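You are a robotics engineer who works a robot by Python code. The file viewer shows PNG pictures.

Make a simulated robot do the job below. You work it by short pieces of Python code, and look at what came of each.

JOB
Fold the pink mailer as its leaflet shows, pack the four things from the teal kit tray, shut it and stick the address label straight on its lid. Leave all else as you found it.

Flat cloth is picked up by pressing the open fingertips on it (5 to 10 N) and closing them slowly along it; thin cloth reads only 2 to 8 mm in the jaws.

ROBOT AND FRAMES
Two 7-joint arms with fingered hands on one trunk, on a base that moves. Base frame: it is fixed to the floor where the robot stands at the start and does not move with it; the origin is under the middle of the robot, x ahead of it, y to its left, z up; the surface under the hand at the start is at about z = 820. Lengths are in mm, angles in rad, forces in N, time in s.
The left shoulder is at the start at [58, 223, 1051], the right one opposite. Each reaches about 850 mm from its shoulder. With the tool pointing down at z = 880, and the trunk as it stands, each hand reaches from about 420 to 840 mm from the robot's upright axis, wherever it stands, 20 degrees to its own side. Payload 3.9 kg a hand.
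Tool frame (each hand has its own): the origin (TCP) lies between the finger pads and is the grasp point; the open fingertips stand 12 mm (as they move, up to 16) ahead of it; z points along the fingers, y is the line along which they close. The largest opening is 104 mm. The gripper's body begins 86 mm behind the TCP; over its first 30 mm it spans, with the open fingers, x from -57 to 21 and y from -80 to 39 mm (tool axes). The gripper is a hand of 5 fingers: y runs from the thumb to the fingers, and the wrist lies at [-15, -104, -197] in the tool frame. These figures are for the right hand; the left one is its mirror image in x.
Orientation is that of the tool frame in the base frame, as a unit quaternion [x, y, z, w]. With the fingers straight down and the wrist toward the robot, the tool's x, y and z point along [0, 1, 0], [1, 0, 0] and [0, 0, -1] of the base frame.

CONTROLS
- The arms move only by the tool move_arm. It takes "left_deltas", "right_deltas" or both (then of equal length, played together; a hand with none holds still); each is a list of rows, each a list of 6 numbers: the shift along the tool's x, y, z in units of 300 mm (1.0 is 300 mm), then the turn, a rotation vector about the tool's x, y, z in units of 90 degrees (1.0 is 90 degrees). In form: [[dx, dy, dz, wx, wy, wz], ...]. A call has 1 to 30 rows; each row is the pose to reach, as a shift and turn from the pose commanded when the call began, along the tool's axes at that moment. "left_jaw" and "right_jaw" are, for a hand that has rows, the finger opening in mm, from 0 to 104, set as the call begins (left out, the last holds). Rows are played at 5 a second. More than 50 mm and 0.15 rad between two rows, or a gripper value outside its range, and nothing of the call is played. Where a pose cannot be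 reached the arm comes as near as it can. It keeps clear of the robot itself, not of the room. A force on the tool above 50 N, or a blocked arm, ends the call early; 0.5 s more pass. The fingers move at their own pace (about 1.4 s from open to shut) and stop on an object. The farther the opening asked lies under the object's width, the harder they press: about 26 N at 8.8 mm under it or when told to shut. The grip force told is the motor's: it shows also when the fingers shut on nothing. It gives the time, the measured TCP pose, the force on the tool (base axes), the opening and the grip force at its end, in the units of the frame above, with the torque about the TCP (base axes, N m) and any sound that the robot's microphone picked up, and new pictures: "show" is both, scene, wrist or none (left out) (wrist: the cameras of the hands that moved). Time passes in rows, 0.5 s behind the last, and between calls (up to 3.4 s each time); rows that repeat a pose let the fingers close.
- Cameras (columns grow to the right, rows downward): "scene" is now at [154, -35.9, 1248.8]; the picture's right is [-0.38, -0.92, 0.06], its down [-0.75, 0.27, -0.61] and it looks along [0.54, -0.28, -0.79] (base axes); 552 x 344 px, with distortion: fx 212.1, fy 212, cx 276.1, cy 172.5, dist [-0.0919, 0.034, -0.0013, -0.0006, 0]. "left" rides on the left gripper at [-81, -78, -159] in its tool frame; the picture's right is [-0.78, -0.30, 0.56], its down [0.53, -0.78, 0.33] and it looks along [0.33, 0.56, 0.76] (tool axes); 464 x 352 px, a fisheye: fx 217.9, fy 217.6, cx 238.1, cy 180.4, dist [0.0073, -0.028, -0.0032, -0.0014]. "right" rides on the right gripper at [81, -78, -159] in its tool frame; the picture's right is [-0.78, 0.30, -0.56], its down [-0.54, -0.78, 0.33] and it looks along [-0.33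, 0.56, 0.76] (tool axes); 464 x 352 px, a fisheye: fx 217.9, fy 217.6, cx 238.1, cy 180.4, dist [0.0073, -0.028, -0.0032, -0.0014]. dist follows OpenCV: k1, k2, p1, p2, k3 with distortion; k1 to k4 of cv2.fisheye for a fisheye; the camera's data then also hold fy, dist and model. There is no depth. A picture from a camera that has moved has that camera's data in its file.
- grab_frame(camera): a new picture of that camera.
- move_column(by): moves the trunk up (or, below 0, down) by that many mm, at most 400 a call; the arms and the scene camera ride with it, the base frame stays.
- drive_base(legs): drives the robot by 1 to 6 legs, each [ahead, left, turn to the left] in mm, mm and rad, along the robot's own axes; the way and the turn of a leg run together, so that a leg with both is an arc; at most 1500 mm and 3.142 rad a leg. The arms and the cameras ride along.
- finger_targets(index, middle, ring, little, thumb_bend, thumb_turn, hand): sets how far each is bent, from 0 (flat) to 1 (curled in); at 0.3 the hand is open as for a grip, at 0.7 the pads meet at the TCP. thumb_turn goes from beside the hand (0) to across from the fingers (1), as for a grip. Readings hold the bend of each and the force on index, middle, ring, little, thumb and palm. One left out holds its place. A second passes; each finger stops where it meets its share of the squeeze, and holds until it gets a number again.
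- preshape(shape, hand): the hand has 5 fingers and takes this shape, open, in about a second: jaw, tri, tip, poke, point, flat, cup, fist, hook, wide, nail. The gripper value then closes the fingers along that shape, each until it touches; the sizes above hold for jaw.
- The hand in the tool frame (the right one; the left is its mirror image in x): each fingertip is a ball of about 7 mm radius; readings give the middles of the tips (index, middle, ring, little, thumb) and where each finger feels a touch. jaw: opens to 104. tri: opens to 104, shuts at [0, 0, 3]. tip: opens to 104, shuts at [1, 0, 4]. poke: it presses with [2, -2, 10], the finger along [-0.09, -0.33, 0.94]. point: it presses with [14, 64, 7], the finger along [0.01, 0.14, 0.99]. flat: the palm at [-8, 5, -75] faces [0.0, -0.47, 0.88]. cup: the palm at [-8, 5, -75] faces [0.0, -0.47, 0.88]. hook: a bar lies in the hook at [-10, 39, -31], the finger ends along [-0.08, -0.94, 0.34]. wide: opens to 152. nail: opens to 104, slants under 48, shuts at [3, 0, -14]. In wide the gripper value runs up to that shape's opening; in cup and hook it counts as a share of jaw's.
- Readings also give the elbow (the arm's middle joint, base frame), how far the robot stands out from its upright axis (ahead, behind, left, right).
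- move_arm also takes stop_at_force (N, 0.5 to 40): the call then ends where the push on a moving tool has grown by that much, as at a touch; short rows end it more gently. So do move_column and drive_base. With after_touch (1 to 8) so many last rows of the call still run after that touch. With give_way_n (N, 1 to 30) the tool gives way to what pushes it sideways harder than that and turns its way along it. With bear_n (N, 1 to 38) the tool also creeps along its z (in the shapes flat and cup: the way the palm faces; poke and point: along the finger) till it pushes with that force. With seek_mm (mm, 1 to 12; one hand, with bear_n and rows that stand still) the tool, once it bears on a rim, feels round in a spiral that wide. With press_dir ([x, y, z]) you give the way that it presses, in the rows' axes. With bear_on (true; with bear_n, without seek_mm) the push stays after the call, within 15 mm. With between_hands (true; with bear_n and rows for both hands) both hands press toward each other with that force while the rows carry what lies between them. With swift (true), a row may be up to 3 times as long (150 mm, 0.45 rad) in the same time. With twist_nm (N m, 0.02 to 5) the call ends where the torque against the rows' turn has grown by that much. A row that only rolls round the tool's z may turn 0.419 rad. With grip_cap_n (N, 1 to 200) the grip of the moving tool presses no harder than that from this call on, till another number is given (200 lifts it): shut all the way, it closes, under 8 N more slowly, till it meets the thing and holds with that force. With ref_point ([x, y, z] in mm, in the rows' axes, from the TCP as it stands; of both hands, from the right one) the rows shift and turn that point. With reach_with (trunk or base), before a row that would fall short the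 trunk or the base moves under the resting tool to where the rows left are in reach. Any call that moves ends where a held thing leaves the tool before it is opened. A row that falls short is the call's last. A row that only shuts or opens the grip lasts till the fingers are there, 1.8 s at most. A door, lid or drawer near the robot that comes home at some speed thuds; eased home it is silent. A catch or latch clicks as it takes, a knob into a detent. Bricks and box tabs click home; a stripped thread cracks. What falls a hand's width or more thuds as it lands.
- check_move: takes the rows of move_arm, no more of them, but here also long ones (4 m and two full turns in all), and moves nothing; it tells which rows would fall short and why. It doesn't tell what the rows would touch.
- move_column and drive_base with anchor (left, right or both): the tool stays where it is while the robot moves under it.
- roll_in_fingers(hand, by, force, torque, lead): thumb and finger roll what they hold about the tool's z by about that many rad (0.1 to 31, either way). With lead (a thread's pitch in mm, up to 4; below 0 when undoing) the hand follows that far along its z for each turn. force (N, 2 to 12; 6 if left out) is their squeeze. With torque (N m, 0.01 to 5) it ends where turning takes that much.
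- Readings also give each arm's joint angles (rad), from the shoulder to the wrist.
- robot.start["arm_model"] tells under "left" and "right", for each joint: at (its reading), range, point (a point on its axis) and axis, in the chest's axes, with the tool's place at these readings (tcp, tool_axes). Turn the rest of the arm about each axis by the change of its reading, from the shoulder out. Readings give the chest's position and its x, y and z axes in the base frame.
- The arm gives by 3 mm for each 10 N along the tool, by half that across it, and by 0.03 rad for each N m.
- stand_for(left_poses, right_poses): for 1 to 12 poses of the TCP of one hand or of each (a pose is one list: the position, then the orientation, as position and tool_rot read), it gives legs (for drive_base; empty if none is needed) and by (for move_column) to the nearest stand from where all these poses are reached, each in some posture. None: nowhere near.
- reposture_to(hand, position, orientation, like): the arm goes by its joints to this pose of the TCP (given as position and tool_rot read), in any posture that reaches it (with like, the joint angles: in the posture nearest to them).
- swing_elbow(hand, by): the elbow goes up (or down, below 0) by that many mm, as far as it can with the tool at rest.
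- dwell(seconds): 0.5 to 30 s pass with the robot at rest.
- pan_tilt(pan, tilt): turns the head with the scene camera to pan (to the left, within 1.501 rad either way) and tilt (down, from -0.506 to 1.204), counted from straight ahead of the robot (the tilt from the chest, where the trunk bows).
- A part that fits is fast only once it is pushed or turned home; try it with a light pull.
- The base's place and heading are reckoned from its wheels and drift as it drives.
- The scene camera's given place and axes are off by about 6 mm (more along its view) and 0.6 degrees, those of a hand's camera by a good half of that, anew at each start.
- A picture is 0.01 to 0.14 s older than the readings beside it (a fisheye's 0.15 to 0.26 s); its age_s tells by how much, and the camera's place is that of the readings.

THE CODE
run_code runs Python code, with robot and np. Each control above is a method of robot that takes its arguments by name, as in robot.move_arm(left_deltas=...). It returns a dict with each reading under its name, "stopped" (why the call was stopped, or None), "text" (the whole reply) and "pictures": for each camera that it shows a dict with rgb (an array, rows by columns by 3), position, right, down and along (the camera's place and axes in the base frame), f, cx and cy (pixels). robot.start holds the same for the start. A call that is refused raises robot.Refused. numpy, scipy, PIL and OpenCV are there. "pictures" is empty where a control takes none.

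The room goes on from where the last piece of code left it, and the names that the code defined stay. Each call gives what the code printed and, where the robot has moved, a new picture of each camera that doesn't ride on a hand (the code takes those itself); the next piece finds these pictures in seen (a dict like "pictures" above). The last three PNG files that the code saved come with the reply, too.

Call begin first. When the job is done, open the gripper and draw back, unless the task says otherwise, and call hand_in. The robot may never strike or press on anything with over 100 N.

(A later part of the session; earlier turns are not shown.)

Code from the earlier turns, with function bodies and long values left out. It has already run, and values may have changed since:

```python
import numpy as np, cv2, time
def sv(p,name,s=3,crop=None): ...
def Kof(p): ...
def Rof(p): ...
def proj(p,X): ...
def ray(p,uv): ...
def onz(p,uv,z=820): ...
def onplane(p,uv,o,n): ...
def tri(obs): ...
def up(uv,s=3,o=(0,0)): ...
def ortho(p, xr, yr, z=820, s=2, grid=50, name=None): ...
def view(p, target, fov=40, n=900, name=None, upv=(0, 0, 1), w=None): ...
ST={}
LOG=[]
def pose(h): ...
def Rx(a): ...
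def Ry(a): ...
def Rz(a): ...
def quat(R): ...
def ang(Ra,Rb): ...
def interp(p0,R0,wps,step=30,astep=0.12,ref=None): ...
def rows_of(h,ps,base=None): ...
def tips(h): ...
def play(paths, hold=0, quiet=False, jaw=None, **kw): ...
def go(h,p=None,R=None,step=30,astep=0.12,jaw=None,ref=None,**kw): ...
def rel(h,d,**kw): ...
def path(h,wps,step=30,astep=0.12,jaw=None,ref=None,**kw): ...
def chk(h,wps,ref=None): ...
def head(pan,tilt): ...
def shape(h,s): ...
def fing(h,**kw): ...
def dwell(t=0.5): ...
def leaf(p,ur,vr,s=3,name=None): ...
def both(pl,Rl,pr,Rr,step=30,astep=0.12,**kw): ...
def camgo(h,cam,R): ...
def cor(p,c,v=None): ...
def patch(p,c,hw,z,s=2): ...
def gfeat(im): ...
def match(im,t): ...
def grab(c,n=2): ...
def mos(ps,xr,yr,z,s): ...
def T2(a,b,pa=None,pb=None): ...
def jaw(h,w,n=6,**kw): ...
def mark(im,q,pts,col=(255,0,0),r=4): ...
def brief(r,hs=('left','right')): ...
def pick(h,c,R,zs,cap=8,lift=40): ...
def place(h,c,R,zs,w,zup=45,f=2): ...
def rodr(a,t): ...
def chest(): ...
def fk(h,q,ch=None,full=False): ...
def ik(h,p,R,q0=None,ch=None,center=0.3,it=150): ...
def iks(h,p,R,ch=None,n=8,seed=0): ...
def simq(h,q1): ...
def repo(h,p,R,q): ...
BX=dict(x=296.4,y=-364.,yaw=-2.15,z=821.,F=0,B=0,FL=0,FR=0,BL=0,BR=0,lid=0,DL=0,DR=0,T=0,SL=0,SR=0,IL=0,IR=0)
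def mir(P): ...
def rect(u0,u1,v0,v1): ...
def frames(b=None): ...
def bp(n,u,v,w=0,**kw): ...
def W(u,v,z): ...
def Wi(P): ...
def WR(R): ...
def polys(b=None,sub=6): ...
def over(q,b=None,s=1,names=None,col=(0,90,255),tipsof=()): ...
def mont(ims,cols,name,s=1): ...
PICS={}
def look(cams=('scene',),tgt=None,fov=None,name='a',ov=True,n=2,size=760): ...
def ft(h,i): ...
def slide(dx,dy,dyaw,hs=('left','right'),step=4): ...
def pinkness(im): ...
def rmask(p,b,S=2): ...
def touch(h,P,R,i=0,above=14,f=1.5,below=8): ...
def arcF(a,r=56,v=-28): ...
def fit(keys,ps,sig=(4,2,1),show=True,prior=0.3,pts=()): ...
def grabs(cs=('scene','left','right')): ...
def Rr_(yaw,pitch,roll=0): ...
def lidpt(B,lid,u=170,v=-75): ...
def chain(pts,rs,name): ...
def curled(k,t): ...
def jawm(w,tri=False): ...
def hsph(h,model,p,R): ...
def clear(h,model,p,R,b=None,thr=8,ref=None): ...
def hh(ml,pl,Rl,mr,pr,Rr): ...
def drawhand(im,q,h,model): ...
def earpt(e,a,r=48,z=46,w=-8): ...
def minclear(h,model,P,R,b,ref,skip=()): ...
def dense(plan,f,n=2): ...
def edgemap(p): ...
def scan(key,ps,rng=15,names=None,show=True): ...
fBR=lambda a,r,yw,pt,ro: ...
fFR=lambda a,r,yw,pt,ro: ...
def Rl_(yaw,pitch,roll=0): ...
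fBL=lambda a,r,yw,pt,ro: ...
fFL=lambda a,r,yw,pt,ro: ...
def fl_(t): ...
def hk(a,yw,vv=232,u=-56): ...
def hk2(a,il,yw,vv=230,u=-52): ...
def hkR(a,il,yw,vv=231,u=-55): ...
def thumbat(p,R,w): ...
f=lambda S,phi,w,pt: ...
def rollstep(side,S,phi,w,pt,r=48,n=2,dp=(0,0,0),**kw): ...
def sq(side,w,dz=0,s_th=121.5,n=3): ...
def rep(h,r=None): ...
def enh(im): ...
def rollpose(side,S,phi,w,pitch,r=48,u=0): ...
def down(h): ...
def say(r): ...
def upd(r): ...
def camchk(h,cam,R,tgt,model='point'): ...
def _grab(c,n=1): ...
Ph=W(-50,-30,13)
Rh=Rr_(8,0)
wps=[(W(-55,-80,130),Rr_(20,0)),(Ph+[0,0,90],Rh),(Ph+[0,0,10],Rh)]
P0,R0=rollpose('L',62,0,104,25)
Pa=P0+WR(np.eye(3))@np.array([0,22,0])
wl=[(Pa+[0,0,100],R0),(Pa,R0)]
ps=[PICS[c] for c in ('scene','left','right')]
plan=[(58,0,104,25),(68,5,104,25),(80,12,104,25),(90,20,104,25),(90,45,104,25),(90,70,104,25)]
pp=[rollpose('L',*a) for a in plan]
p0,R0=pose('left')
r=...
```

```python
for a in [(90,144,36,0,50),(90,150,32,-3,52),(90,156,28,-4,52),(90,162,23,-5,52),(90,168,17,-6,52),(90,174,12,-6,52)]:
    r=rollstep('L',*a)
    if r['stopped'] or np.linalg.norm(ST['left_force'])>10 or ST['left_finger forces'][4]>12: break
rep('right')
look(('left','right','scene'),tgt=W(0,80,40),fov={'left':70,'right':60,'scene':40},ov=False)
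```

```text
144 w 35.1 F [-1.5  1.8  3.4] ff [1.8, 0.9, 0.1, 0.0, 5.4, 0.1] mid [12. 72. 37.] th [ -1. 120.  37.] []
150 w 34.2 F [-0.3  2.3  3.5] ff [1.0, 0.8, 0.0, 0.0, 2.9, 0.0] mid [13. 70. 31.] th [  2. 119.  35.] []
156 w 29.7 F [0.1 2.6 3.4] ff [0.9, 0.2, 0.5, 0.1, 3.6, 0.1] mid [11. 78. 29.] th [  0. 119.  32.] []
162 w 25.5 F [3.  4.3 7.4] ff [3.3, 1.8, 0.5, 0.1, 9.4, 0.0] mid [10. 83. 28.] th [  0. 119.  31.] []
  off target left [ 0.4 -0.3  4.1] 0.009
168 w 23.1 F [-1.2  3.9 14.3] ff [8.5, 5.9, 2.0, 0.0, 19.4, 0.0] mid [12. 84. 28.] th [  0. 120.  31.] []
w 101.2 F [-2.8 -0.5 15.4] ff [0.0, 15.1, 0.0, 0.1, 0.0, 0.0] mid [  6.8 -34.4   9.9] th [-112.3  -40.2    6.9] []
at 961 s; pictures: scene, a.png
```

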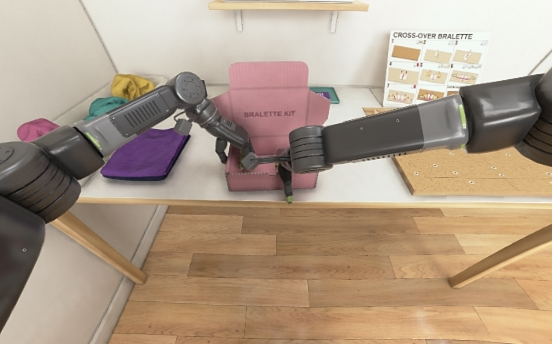

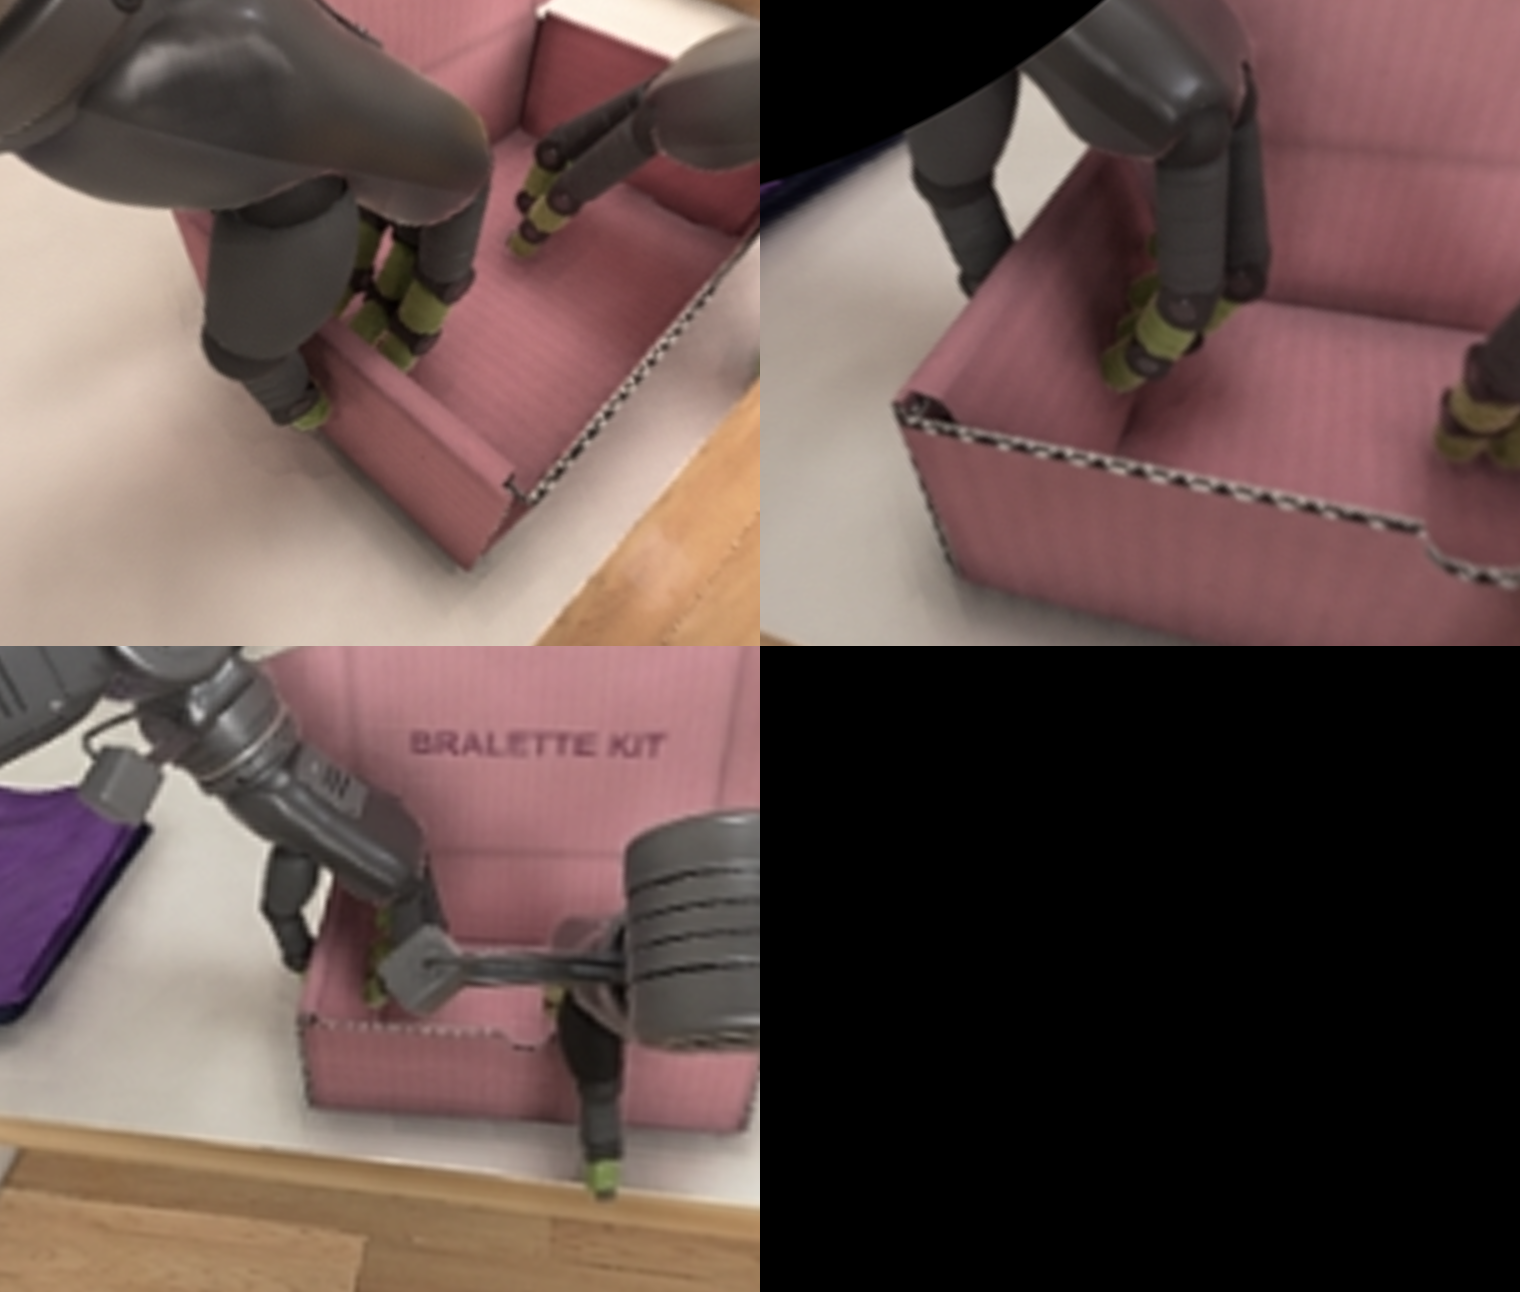

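```python
def rectu(p,u,vr,zr,s=12,grid=10):
    vs=np.arange(vr[0],vr[1],-1/s); zs=np.arange(zr[1],zr[0],-1/s)
    V,Z=np.meshgrid(vs,zs); P=W(0,0,0)+np.stack([np.full(V.size,u),V.ravel(),Z.ravel()],1)@Rz(BX['yaw']).T
    uv=proj(p,P).astype(np.float32)
    im=cv2.remap(p['rgb'],uv[:,0].reshape(V.shape),uv[:,1].reshape(V.shape),cv2.INTER_LANCZOS4)
    for v in range(int(vr[1]//grid+1)*grid,int(vr[0])+1,grid):
        cv2.putText(im,str(v),(int((vr[0]-v)*s)-10,12),0,0.4,(0,255,255),1)
        for z in range(int(zr[0]//grid+1)*grid,int(zr[1])+1,grid):
            cv2.drawMarker(im,(int((vr[0]-v)*s),int((zr[1]-z)*s)),(0,255,255),cv2.MARKER_CROSS,5,1); cv2.putText(im,str(z),(2,int((zr[1]-z)*s)+4),0,0.4,(0,255,255),1)
    return im
pr=grab('right',6); pl=grab('left',6)
print(Wi(pr['position']),Wi(pl['position']))
BX.update(SL=90,IL=160)
fit(['x','y','yaw'],[grab('scene',2),pl,pr])
mont([rectu(pr,-67,(130,70),(30,95)),rectu(pl,-67,(130,70),(30,95))],2,'a')
q=view(pr,W(0,95,35),fov=50,n=900,w=1200); sv(enh(q['rgb']) if False else q['rgb'],'b',1)
```

```text
[-150.634   39.463  168.032] [-83.647 166.313 195.326]
{'x': 259.04, 'y': -249.73, 'yaw': 1.42} 898
at 961 s; pictures: a.png, b.png
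```

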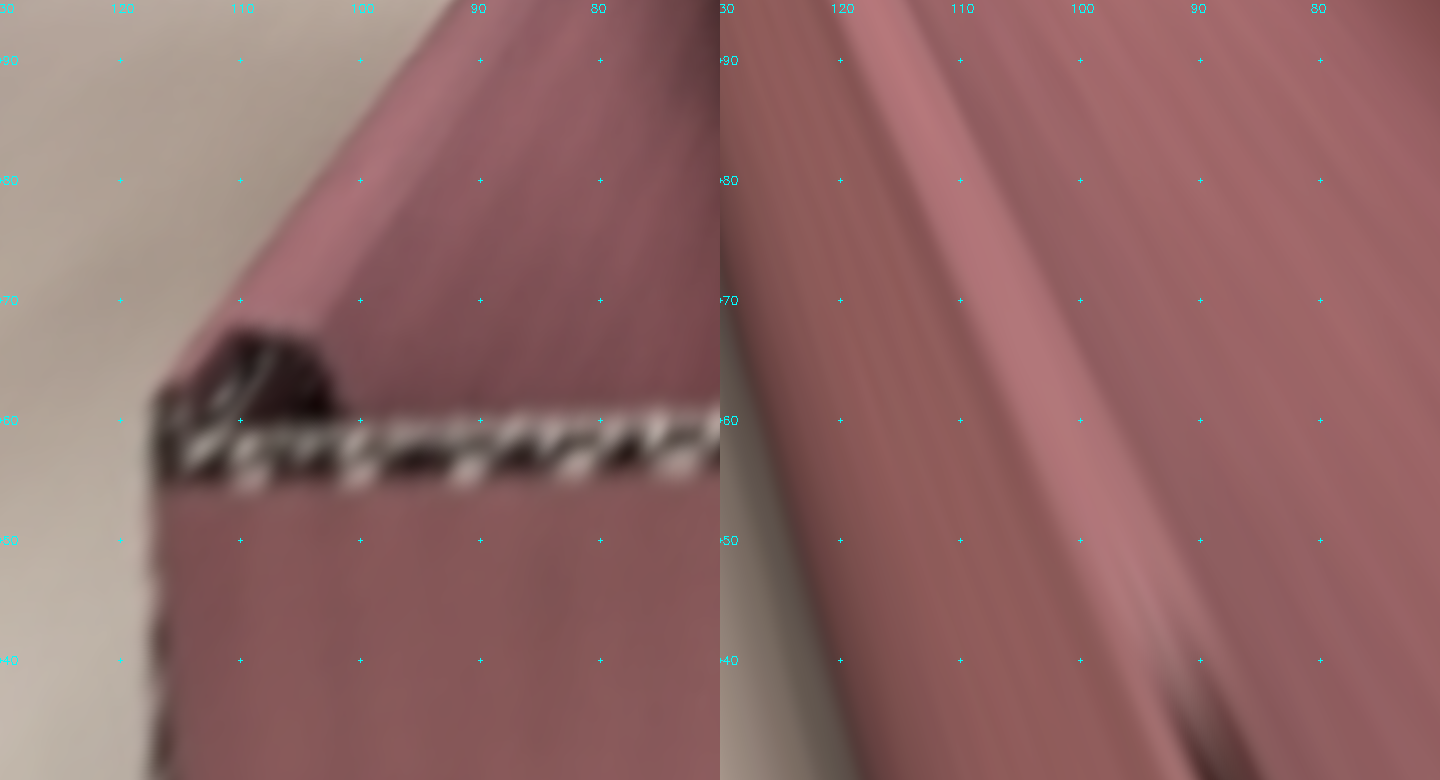

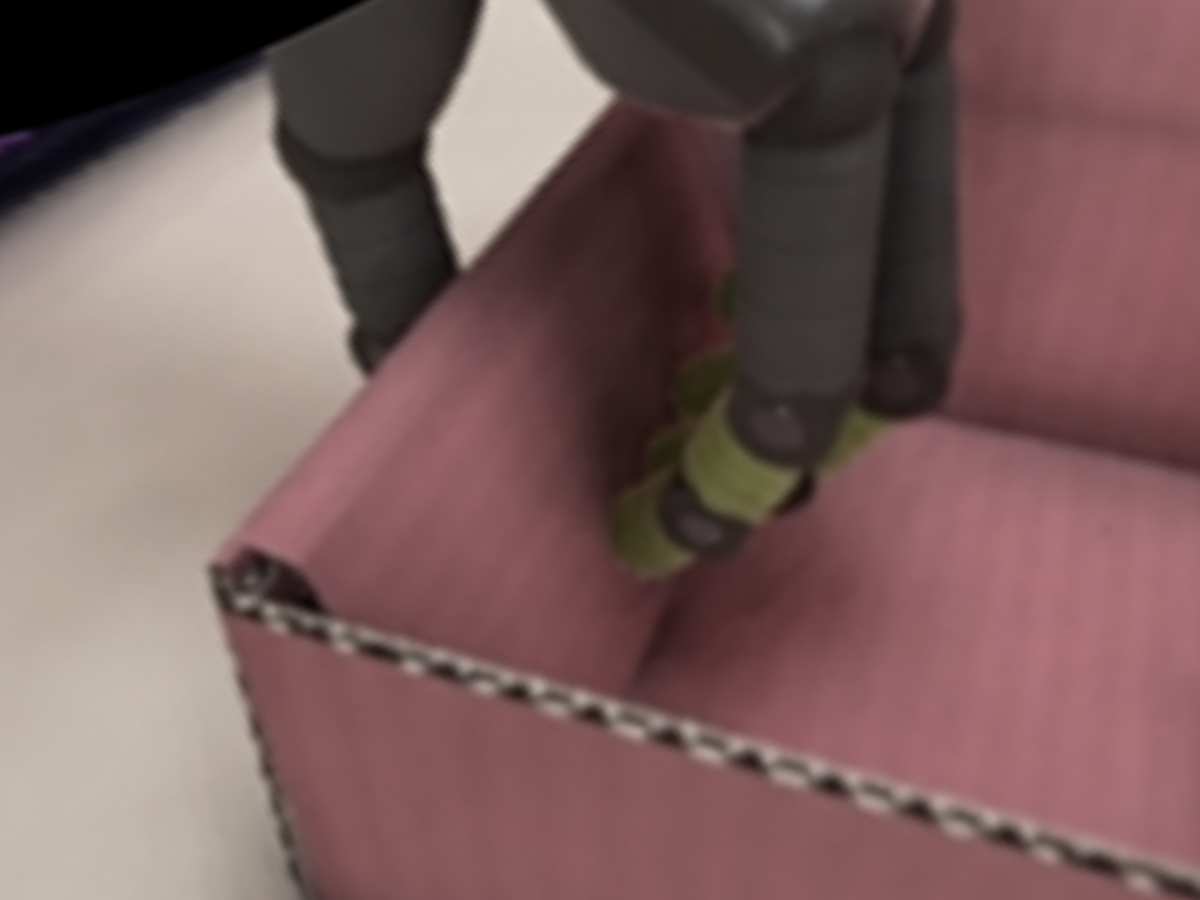

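```python
h='left'
r=jaw(h,27,4); rep(h,r)
p,R=pose(h); print(Wi(p), np.round(Wi(tips(h)),1))
R=Rl_(90,-4)
r=go(h,W(-5,101,20),R,step=3,jaw=26,hold=1,quiet=True); rep(h,r)
for w,v,z in [(21,102.5,20),(16,104,21),(12,105,22)]:
    r=go(h,W(-5,v,z),R,step=1,jaw=w,hold=3,quiet=True); rep(h,r)
rep('right')
```

```text
w 27.6 F [-0.9 -0.8  0.4] ff [0.6, 0.3, 0.7, 0.1, 1.3, 0.1] mid [12.3 79.6 26.6] th [  0.2 121.   32.6] ['left_mean force: [-0.52, 0.09, 0.64]', 'right_mean force: [-3.61, -0.47, 16.27]']
[  0.747 100.342  33.   ] [[ -4.7  80.6  26.6]
 [ 12.3  79.6  26.6]
 [ 28.1  82.9  30.7]
 [ 44.3  80.4  42.9]
 [  0.2 121.   32.6]]
  off target left [ 1.3 -2.4 -3.6] 0.006
w 26.7 F [ 4.7 -1.   9.5] ff [7.0, 0.6, 0.9, 0.1, 2.0, 0.0] mid [ 7.7 79.5 12. ] th [ -4.3 121.4  15.6] []
w 25.3 F [ 5.4 -3.8  3.4] ff [8.8, 3.2, 2.0, 0.0, 7.7, 0.1] mid [ 6.2 82.1 12.7] th [ -5.5 120.1  16.6] ['left_mean force: [5.18, -3.9, 3.08]', 'right_mean force: [-4.03, 0.42, 16.55]']
  off target left [-2.   2.1 -4.5] 0.008
w 16.8 F [ 1.7  1.6 -0.3] ff [2.6, 1.2, 0.1, 0.0, 5.4, 0.0] mid [ 5.1 92.7 11.9] th [ -7.2 119.3  15.3] ['left_mean force: [2.35, 1.65, 0.19]', 'right_mean force: [-4.35, -0.42, 16.22]']
w 14.6 F [-0.4  2.9  0.2] ff [2.4, 1.2, 0.0, 0.0, 6.8, 0.1] mid [ 5.9 92.  17.6] th [ -5.1 118.6  20.3] ['left_mean force: [-0.6, 2.33, -0.03]', 'right_mean force: [-4.89, -1.07, 16.9]']
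w 101.2 F [-4.3 -1.5 16.8] ff [0.0, 16.8, 0.0, 0.0, 0.1, 0.0] mid [ 10.5 -34.9   8.5] th [-109.1  -44.     5.7] []
at 973 s; pictures: scene
```

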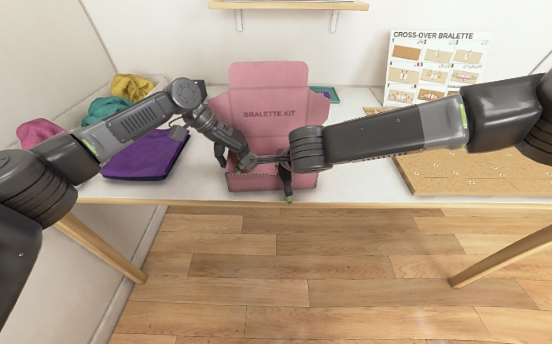

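```python
for w,v,z in [(9,106.5,22),(5,108,22),(1,108.5,22)]:
    r=go(h,W(-5,v,z),R,step=1,jaw=w,hold=3,quiet=True); rep(h,r)
r=dwell(1); print(r['text'][-300:])
look(('left','right','scene'),tgt=W(0,80,40),fov={'left':70,'right':60,'scene':40},ov=False)
```

```text
w 12.2 F [0.9 2.4 0.1] ff [3.4, 2.5, 0.4, 0.1, 8.2, 0.1] mid [ 7.6 95.6 19. ] th [ -3.9 119.8  21.2] ['left_mean force: [1.0, 2.07, 0.11]', 'right_mean force: [-3.99, -0.87, 16.1]']
w 7.6 F [ 1.3  2.7 -0.3] ff [4.2, 2.1, 0.6, 0.1, 10.1, 0.0] mid [ 5.4 99.4 17.7] th [ -5.4 119.2  20.1] ['left_mean force: [1.61, 3.75, -0.03]', 'right_mean force: [-3.85, -1.3, 16.48]']
w 5.7 F [1.  5.  0.3] ff [11.1, 5.7, 1.3, 0.4, 22.9, 0.1] mid [ 5.5 99.1 18.8] th [ -4.7 116.6  20.8] ['left_mean force: [0.93, 4.61, 0.48]', 'right_mean force: [-3.65, -1.66, 16.43]']
, 1152.5]
trunk travel left (down, up): [-164.0, 228.0]
robot x, y, heading: [-351.2, -267.9, 0.009]
stands out: [669.0, 428.0, 440.0, 382.0]
chest position: [-329.8, -266.8, 1043.9]
chest axes: [[0.9828, 0.0051, -0.1843], [-0.0054, 1.0, -0.0011], [0.1843, 0.0021, 0.9829]]
head pan, tilt: [0.0, 0.6]
at 978 s; pictures: scene, a.png
```

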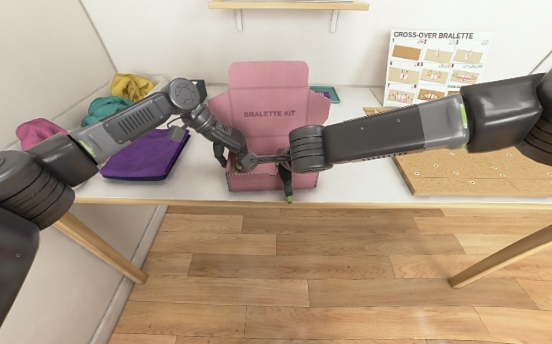

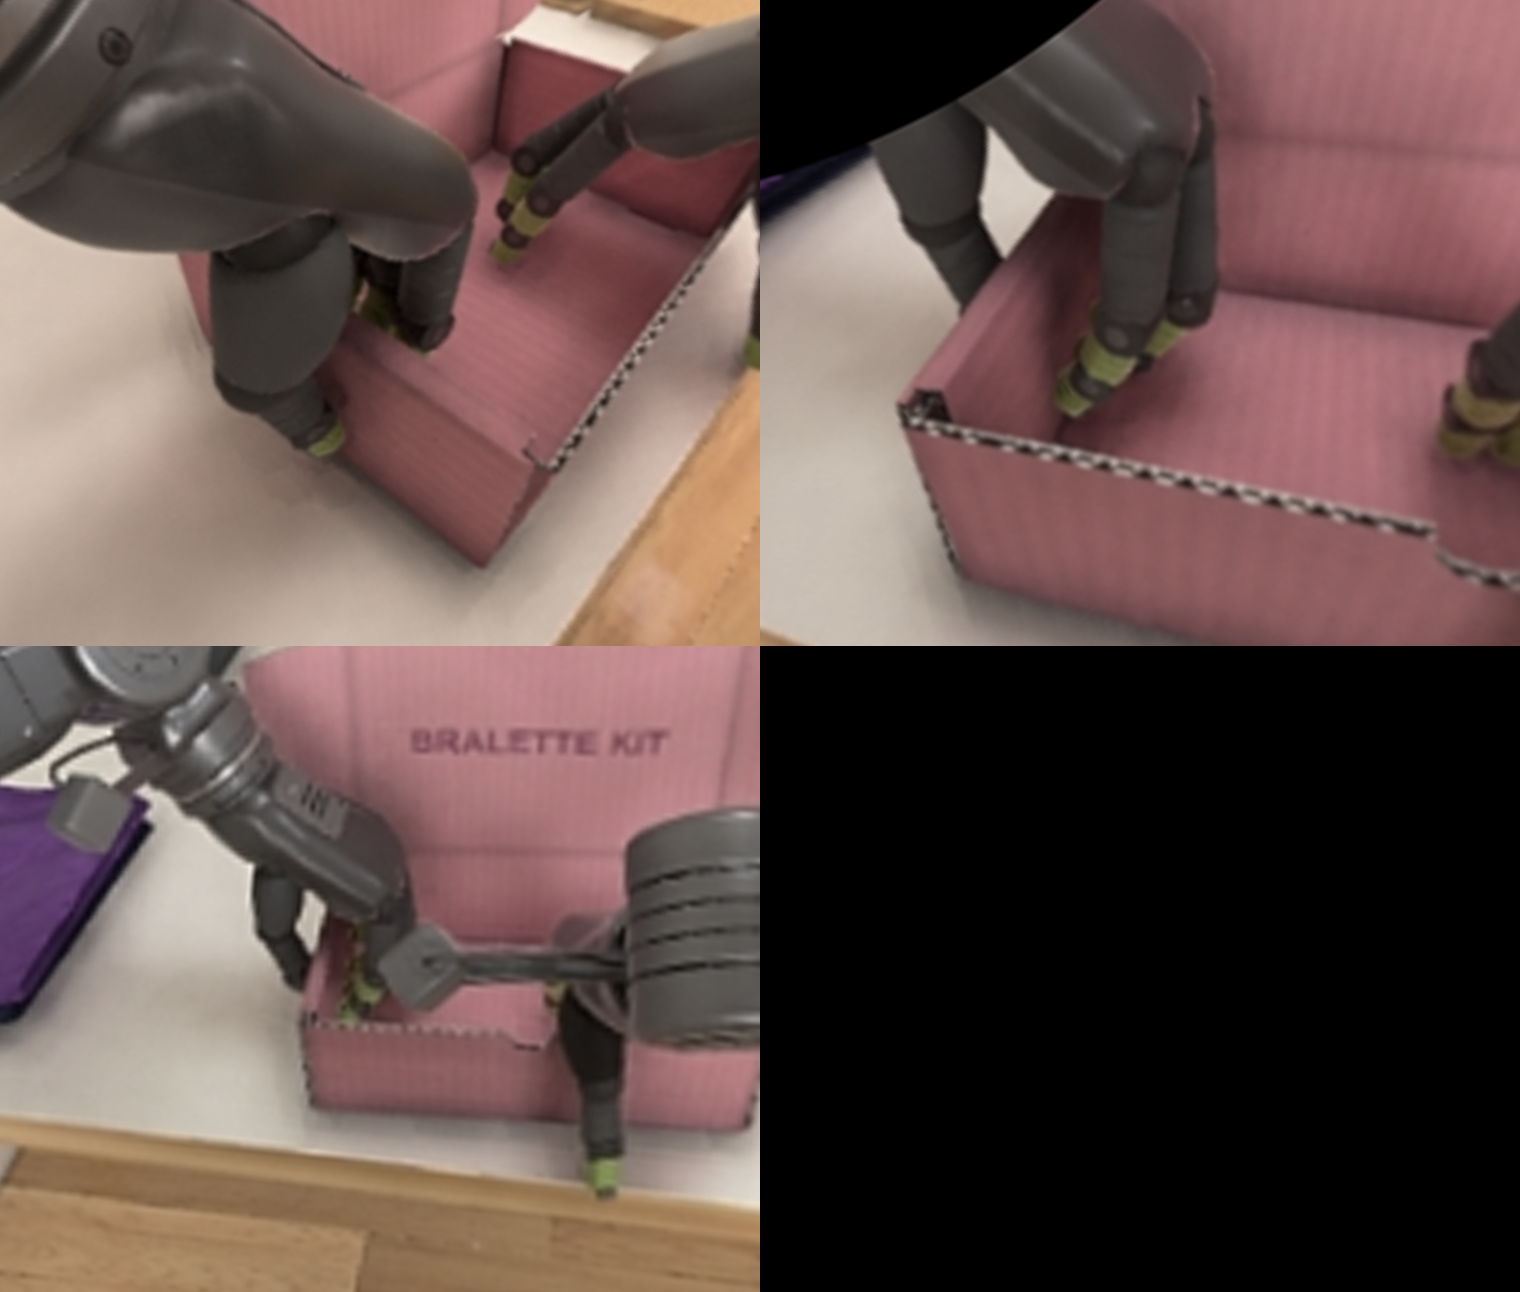

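```python
for w in (8,12,16,22,34):
    r=jaw('left',w,5); rep('left',r)
pr=grab('right',6)
sv(rectu(pr,-67,(130,70),(30,95)),'a',1)
q=view(pr,W(0,95,35),fov=50,n=900,w=1200); sv(q['rgb'],'b',1)
```

```text
SOUND 979.5 heard: click, click
w 8.5 F [-1.   0.8  0.1] ff [1.8, 0.1, 1.6, 0.0, 4.1, 0.0] mid [ 6.1 97.8 18.5] th [ -5.3 121.2  20.5] ['left_mean force: [-0.42, 1.52, -0.41]', 'right_mean force: [-3.03, -0.96, 15.6]', 'heard: click, click']
w 10.5 F [-0.5  1.   0.2] ff [0.0, 0.0, 0.1, 0.0, 0.3, 0.1] mid [ 6.3 96.4 17.6] th [ -5.2 121.9  20.5] ['left_mean force: [-0.28, 0.17, 0.24]', 'right_mean force: [-2.86, -0.67, 15.84]']
w 16.8 F [0.1 0.  0.2] ff [0.0, 0.0, 0.0, 0.0, 0.0, 0.0] mid [ 6.7 93.6 16.8] th [ -4.1 124.8  20.1] ['left_mean force: [0.02, 0.18, -0.01]', 'right_mean force: [-2.56, -0.49, 15.75]']
w 22.4 F [ 0.3  0.6 -0.8] ff [0.0, 0.1, 0.0, 0.0, 0.0, 0.0] mid [ 6.2 91.  17. ] th [ -4.6 128.1  20.4] ['left_mean force: [0.2, 0.11, 0.11]', 'right_mean force: [-2.5, -0.39, 15.48]']
w 34.5 F [0.5 0.7 0.8] ff [0.0, 0.0, 0.1, 0.0, 0.1, 0.0] mid [ 6.6 85.5 17.1] th [ -4.3 134.2  20.9] ['left_mean force: [0.2, -0.08, -0.04]', 'right_mean force: [-2.49, -0.07, 15.56]']
at 985 s; pictures: scene, a.png, b.png
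```

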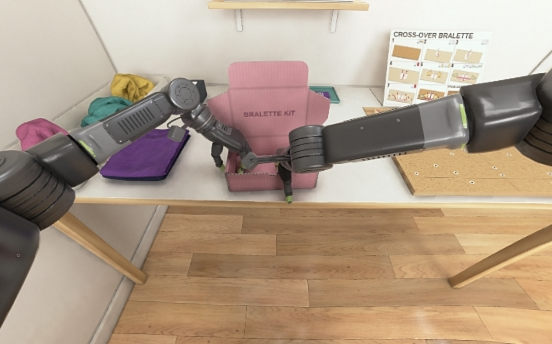

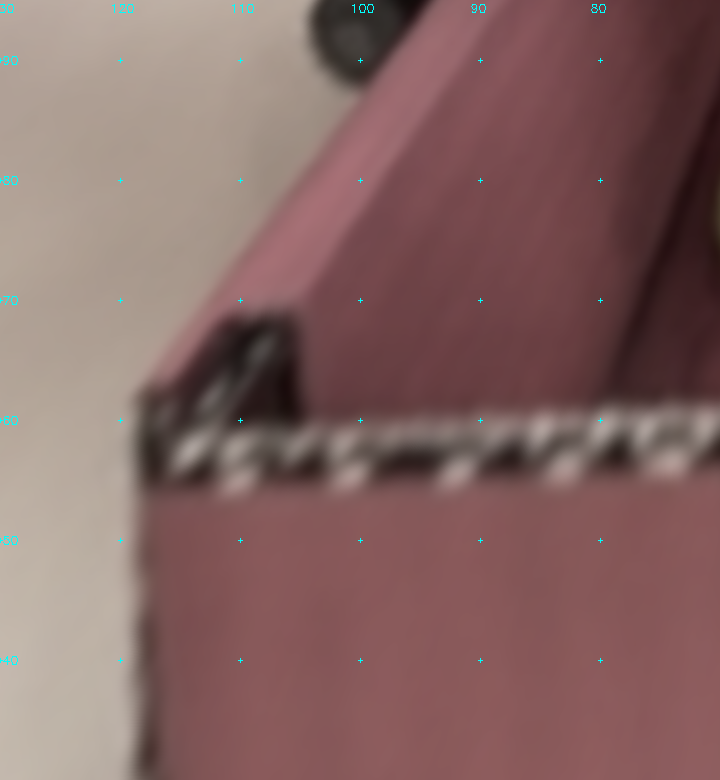

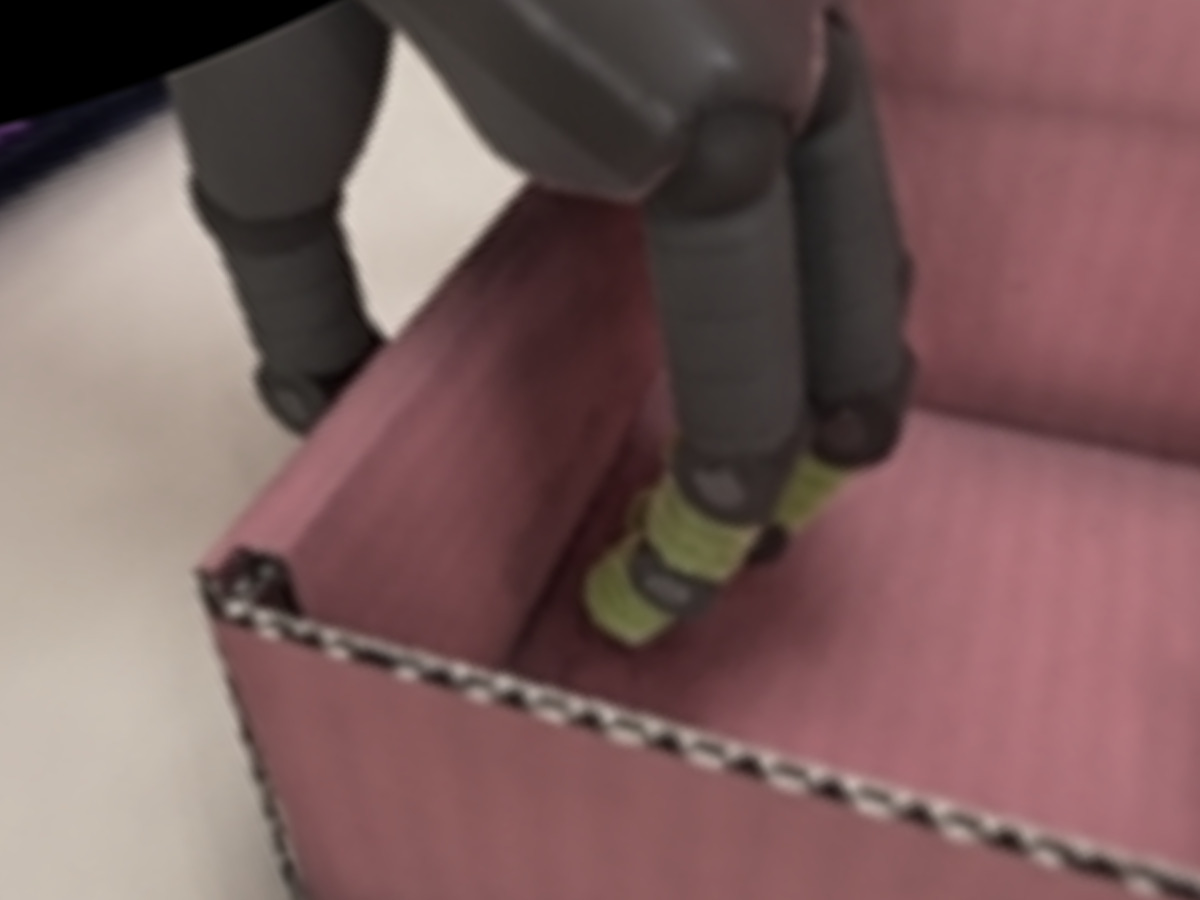

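```python
rel('left',(0,0,100),step=15,quiet=True)
rel('right',(0,0,15),step=4,quiet=True); rel('right',(0,0,95),step=15,quiet=True)
go('right',W(-60,-190,150),Rr_(50,0),quiet=True)
go('left',W(-60,170,150),Rl_(50,0),jaw=104,quiet=True)
BX.update(SL=89,IL=180)
ps=grabs(); fit(['x','y','yaw','B','DR','DL','T','lid'],ps); scan('F',ps,8,names=['F'])
look(('left','right','scene'),ov=True)
print(len(LOG))
```

```text
off target right [-1.6 -0.9 -9.2] 0.041
{'x': 258.09, 'y': -252.1, 'yaw': 3.4, 'B': 84.47, 'DR': 15.67, 'DL': 2.67, 'T': -1.04, 'lid': 1.25} 485
F 89.0 per cam [90.5 88.  89. ] [0.22 0.36 0.23]
0
at 999 s; pictures: scene, a.png
```

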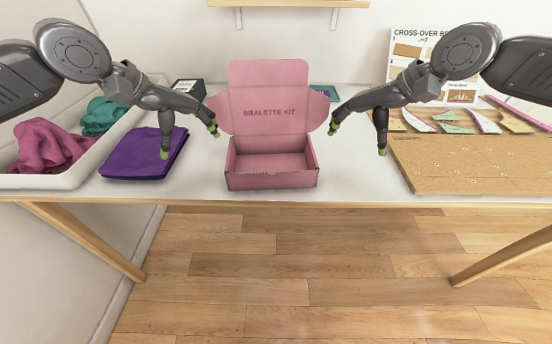

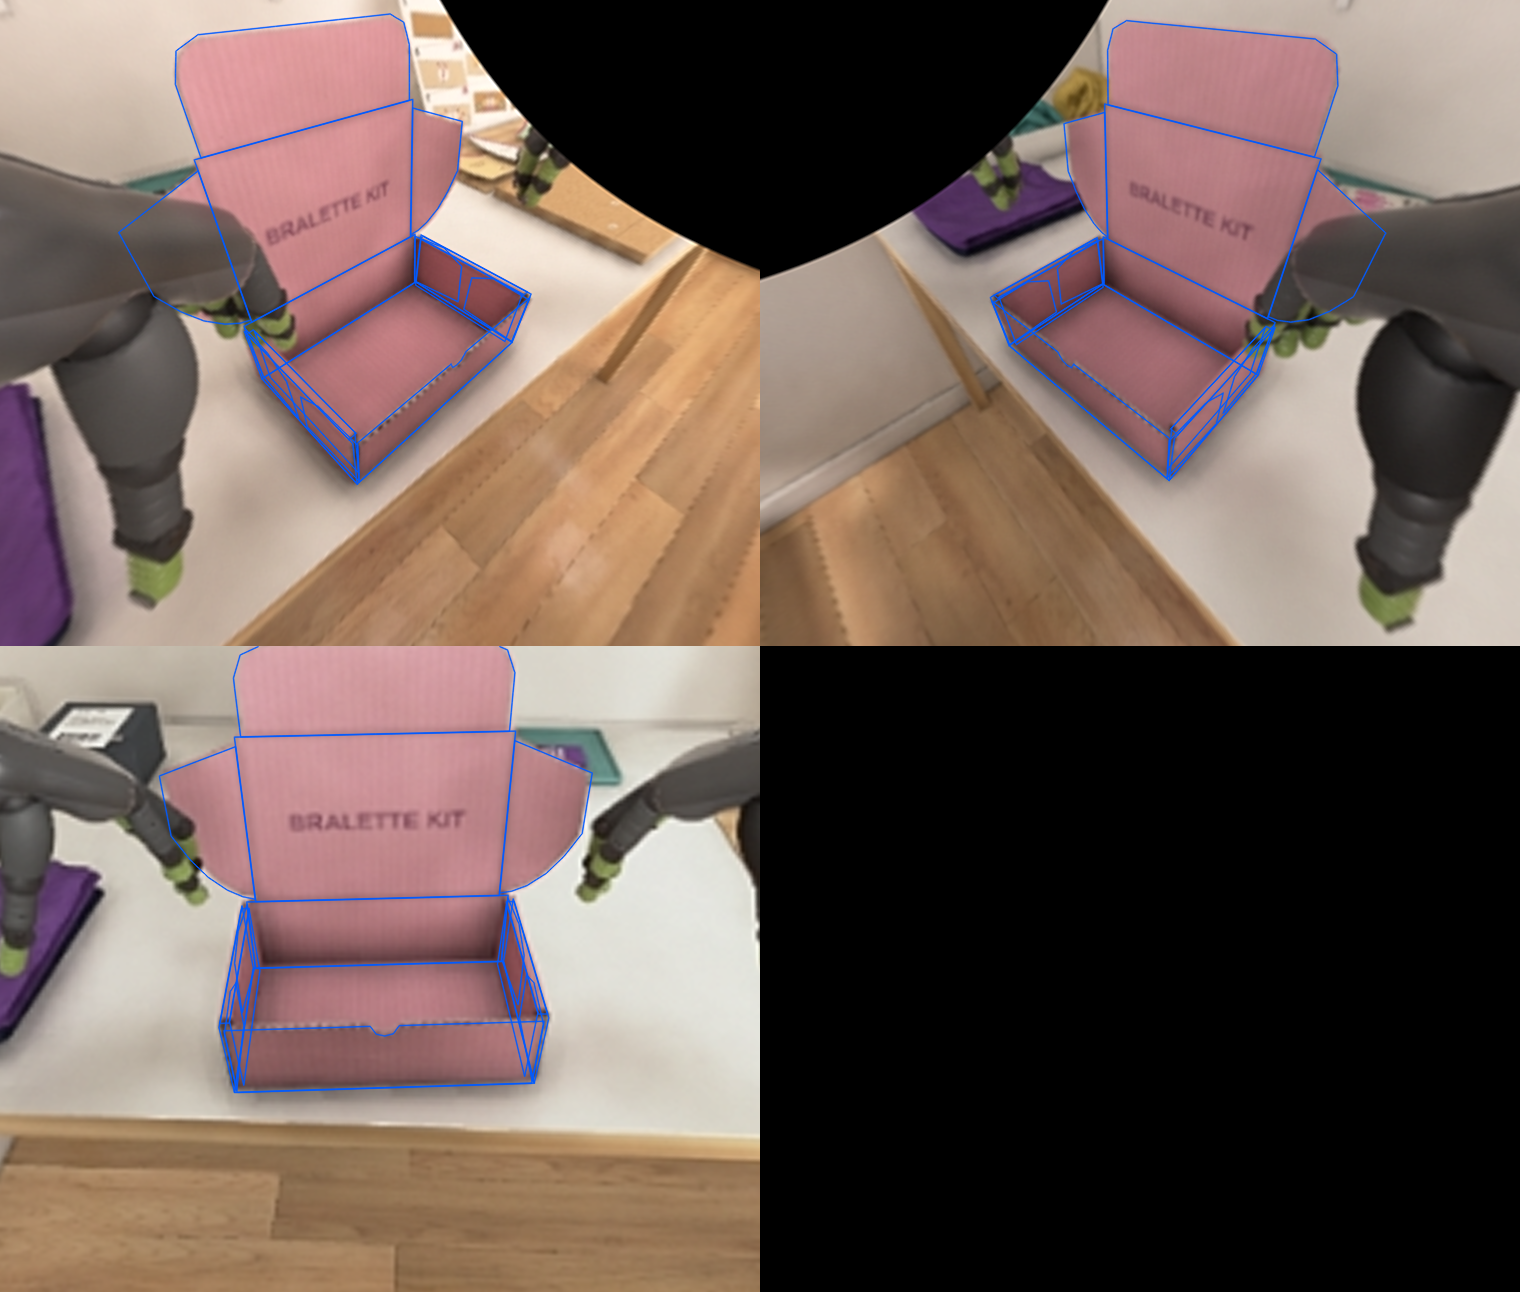

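```python
Ph=W(-45,25,13); Rh=Rl_(8,0)
path('left',[(W(-55,80,130),Rl_(20,0)),(Ph+[0,0,90],Rh),(Ph+[0,0,10],Rh)],step=25,quiet=True)
r=go('left',Ph,Rh,step=2,stop_at_force=3)
r=play({'left':[pose('left')]*6},bear_n=10,bear_on=True)
h='right'; R=Rr_(90,-4)
print(clear(h,jawm(34),W(-5,-108,22),R), clear(h,jawm(34),W(-5,-108,100),R))
path(h,[(W(-10,-115,120),R),(W(-5,-108,90),R)],jaw=34,step=20,quiet=True)
r=go(h,W(-5,-108,22),R,step=8,hold=1); r=go(h,W(-5,-108,22),R,hold=1,quiet=True)
ps=grabs(); fit(['x','y','yaw'],ps)
for w,v,z in [(20,-108,22),(14,-108,22),(9,-108,22),(5,-108.5,22),(1,-108.5,22)]:
    r=go(h,W(-5,v,z),R,step=1,jaw=w,hold=3,quiet=True); rep(h,r)
dwell(1)
for w in (8,12,16):
    r=jaw(h,w,5); rep(h,r)
```

```text
L p=[ 213.1 -232.1  834.4] F=[-0.6  0.2  1.4] w=98.0 ff=[0.0, 1.2, 0.1, 0.0, 0.7, 0.0] |   ['left_touch: [-, [8.9, 62.8, 10.5], -, -, [-2.9, -25.4, -54.6]]']
L p=[ 214.6 -231.5  834.1] F=[-2.1  1.5 11.7] w=101.9 ff=[0.0, 11.8, 0.0, 0.1, 0.0, 0.0] |   ['left_mean force: [-1.4, 0.57, 8.31]', 'left_still pressing with: 10', 'left_touch: [-, [10.3, 61.4, 11.9], -, -, -]', 'right_mean force: [0.17, -0.24, 0.1]']
f1_2/base:7 f0_2/base:7 
R p=[ 256.9 -359.9  841.3] F=[ 0.3 -0.3  0.3] w=33.5 ff=[0.0, 0.0, 0.0, 0.0, 0.0, 0.0] |   ['left_still pressing with: 10', 'left_touch: [-, [9.5, 61.0, 12.4], -, -, -]']
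{'x': 264.3, 'y': -253.44, 'yaw': 2.9} 401
w 20.0 F [-0.1 -0.3  0.7] ff [0.1, 0.1, 0.0, 0.0, 0.1, 0.1] mid [  6.2 -90.3  17.6] th [  -5.  -125.1   21.1] ['left_mean force: [-2.72, -0.37, 10.23]', 'right_mean force: [0.38, -0.07, 0.01]']
w 13.5 F [-0.7  0.7 -0.1] ff [2.1, 0.0, 1.0, 0.0, 2.4, 0.0] mid [  4.5 -96.7  18.9] th [  -7.1 -120.4   21.3] ['left_mean force: [-3.15, 0.04, 10.58]', 'right_mean force: [0.11, -0.19, 0.16]']
w 12.3 F [-0.4 -1.4  1.3] ff [1.8, 0.0, 0.3, 0.1, 3.5, 0.0] mid [  6.8 -95.3  18.4] th [  -5.4 -119.    20.7] ['left_mean force: [-2.44, 0.0, 9.92]', 'right_mean force: [-1.18, -0.55, 2.13]']
w 8.6 F [ 0.8 -0.5  2.8] ff [6.4, 1.8, 1.1, 1.1, 11.0, 0.0] mid [  5.6 -98.5  16.7] th [  -5.3 -118.6   19.8] ['left_mean force: [-2.36, 0.45, 10.47]', 'right_mean force: [-1.82, -2.13, 2.48]']
w 6.0 F [-0.8 -2.6 -0.1] ff [12.9, 3.6, 2.5, 1.2, 22.8, 0.1] mid [  4.8 -97.   17.9] th [  -3.9 -116.1   20.8] ['left_mean force: [-1.27, 0.96, 8.34]', 'right_mean force: [-0.75, -2.78, 0.04]']
w 9.2 F [-0.1 -0.5  0.5] ff [1.9, 0.1, 2.1, 0.0, 4.7, 0.0] mid [  6.9 -96.3  19. ] th [  -3.  -118.    21.1] ['left_mean force: [-1.41, 1.07, 10.67]', 'right_mean force: [-0.59, -1.33, -0.17]']
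w 11.0 F [ 0.1 -0.1  0.2] ff [0.1, 0.1, 0.4, 0.0, 0.4, 0.1] mid [  7.8 -94.6  18.9] th [  -2.9 -119.3   21.2] ['left_mean force: [-0.84, 0.82, 10.56]', 'right_mean force: [-0.17, 0.1, -0.1]']
w 17.4 F [-0.7  0.4 -0.1] ff [0.0, 0.0, 0.1, 0.0, 0.0, 0.0] mid [  6.9 -91.3  17.4] th [  -3.7 -123.3   21.6] ['left_mean force: [-0.31, 0.37, 9.85]', 'right_mean force: [0.28, 0.06, 0.26]']
at 1026 s; pictures: scene
```

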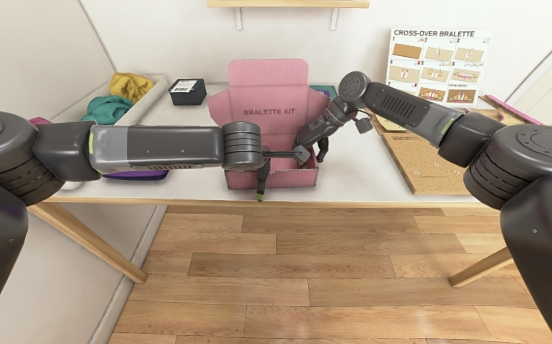

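```python
jaw('right',34,5)
pl=grab('left',6); print(Wi(pl['position']))
ps=[grab('scene',2),pl,grab('right',2)]; fit(['x','y','yaw'],ps)
sv(rectu(pl,-67,(-70,-130),(30,95)),'a',1)
q=view(pl,W(0,-95,35),fov=50,n=900,w=1200); sv(q['rgb'],'b',1)
```

```text
[-145.58   -44.016  167.19 ]
{'x': 264.22, 'y': -251.8, 'yaw': 2.63} 347
at 1027 s; pictures: scene, a.png, b.png
```

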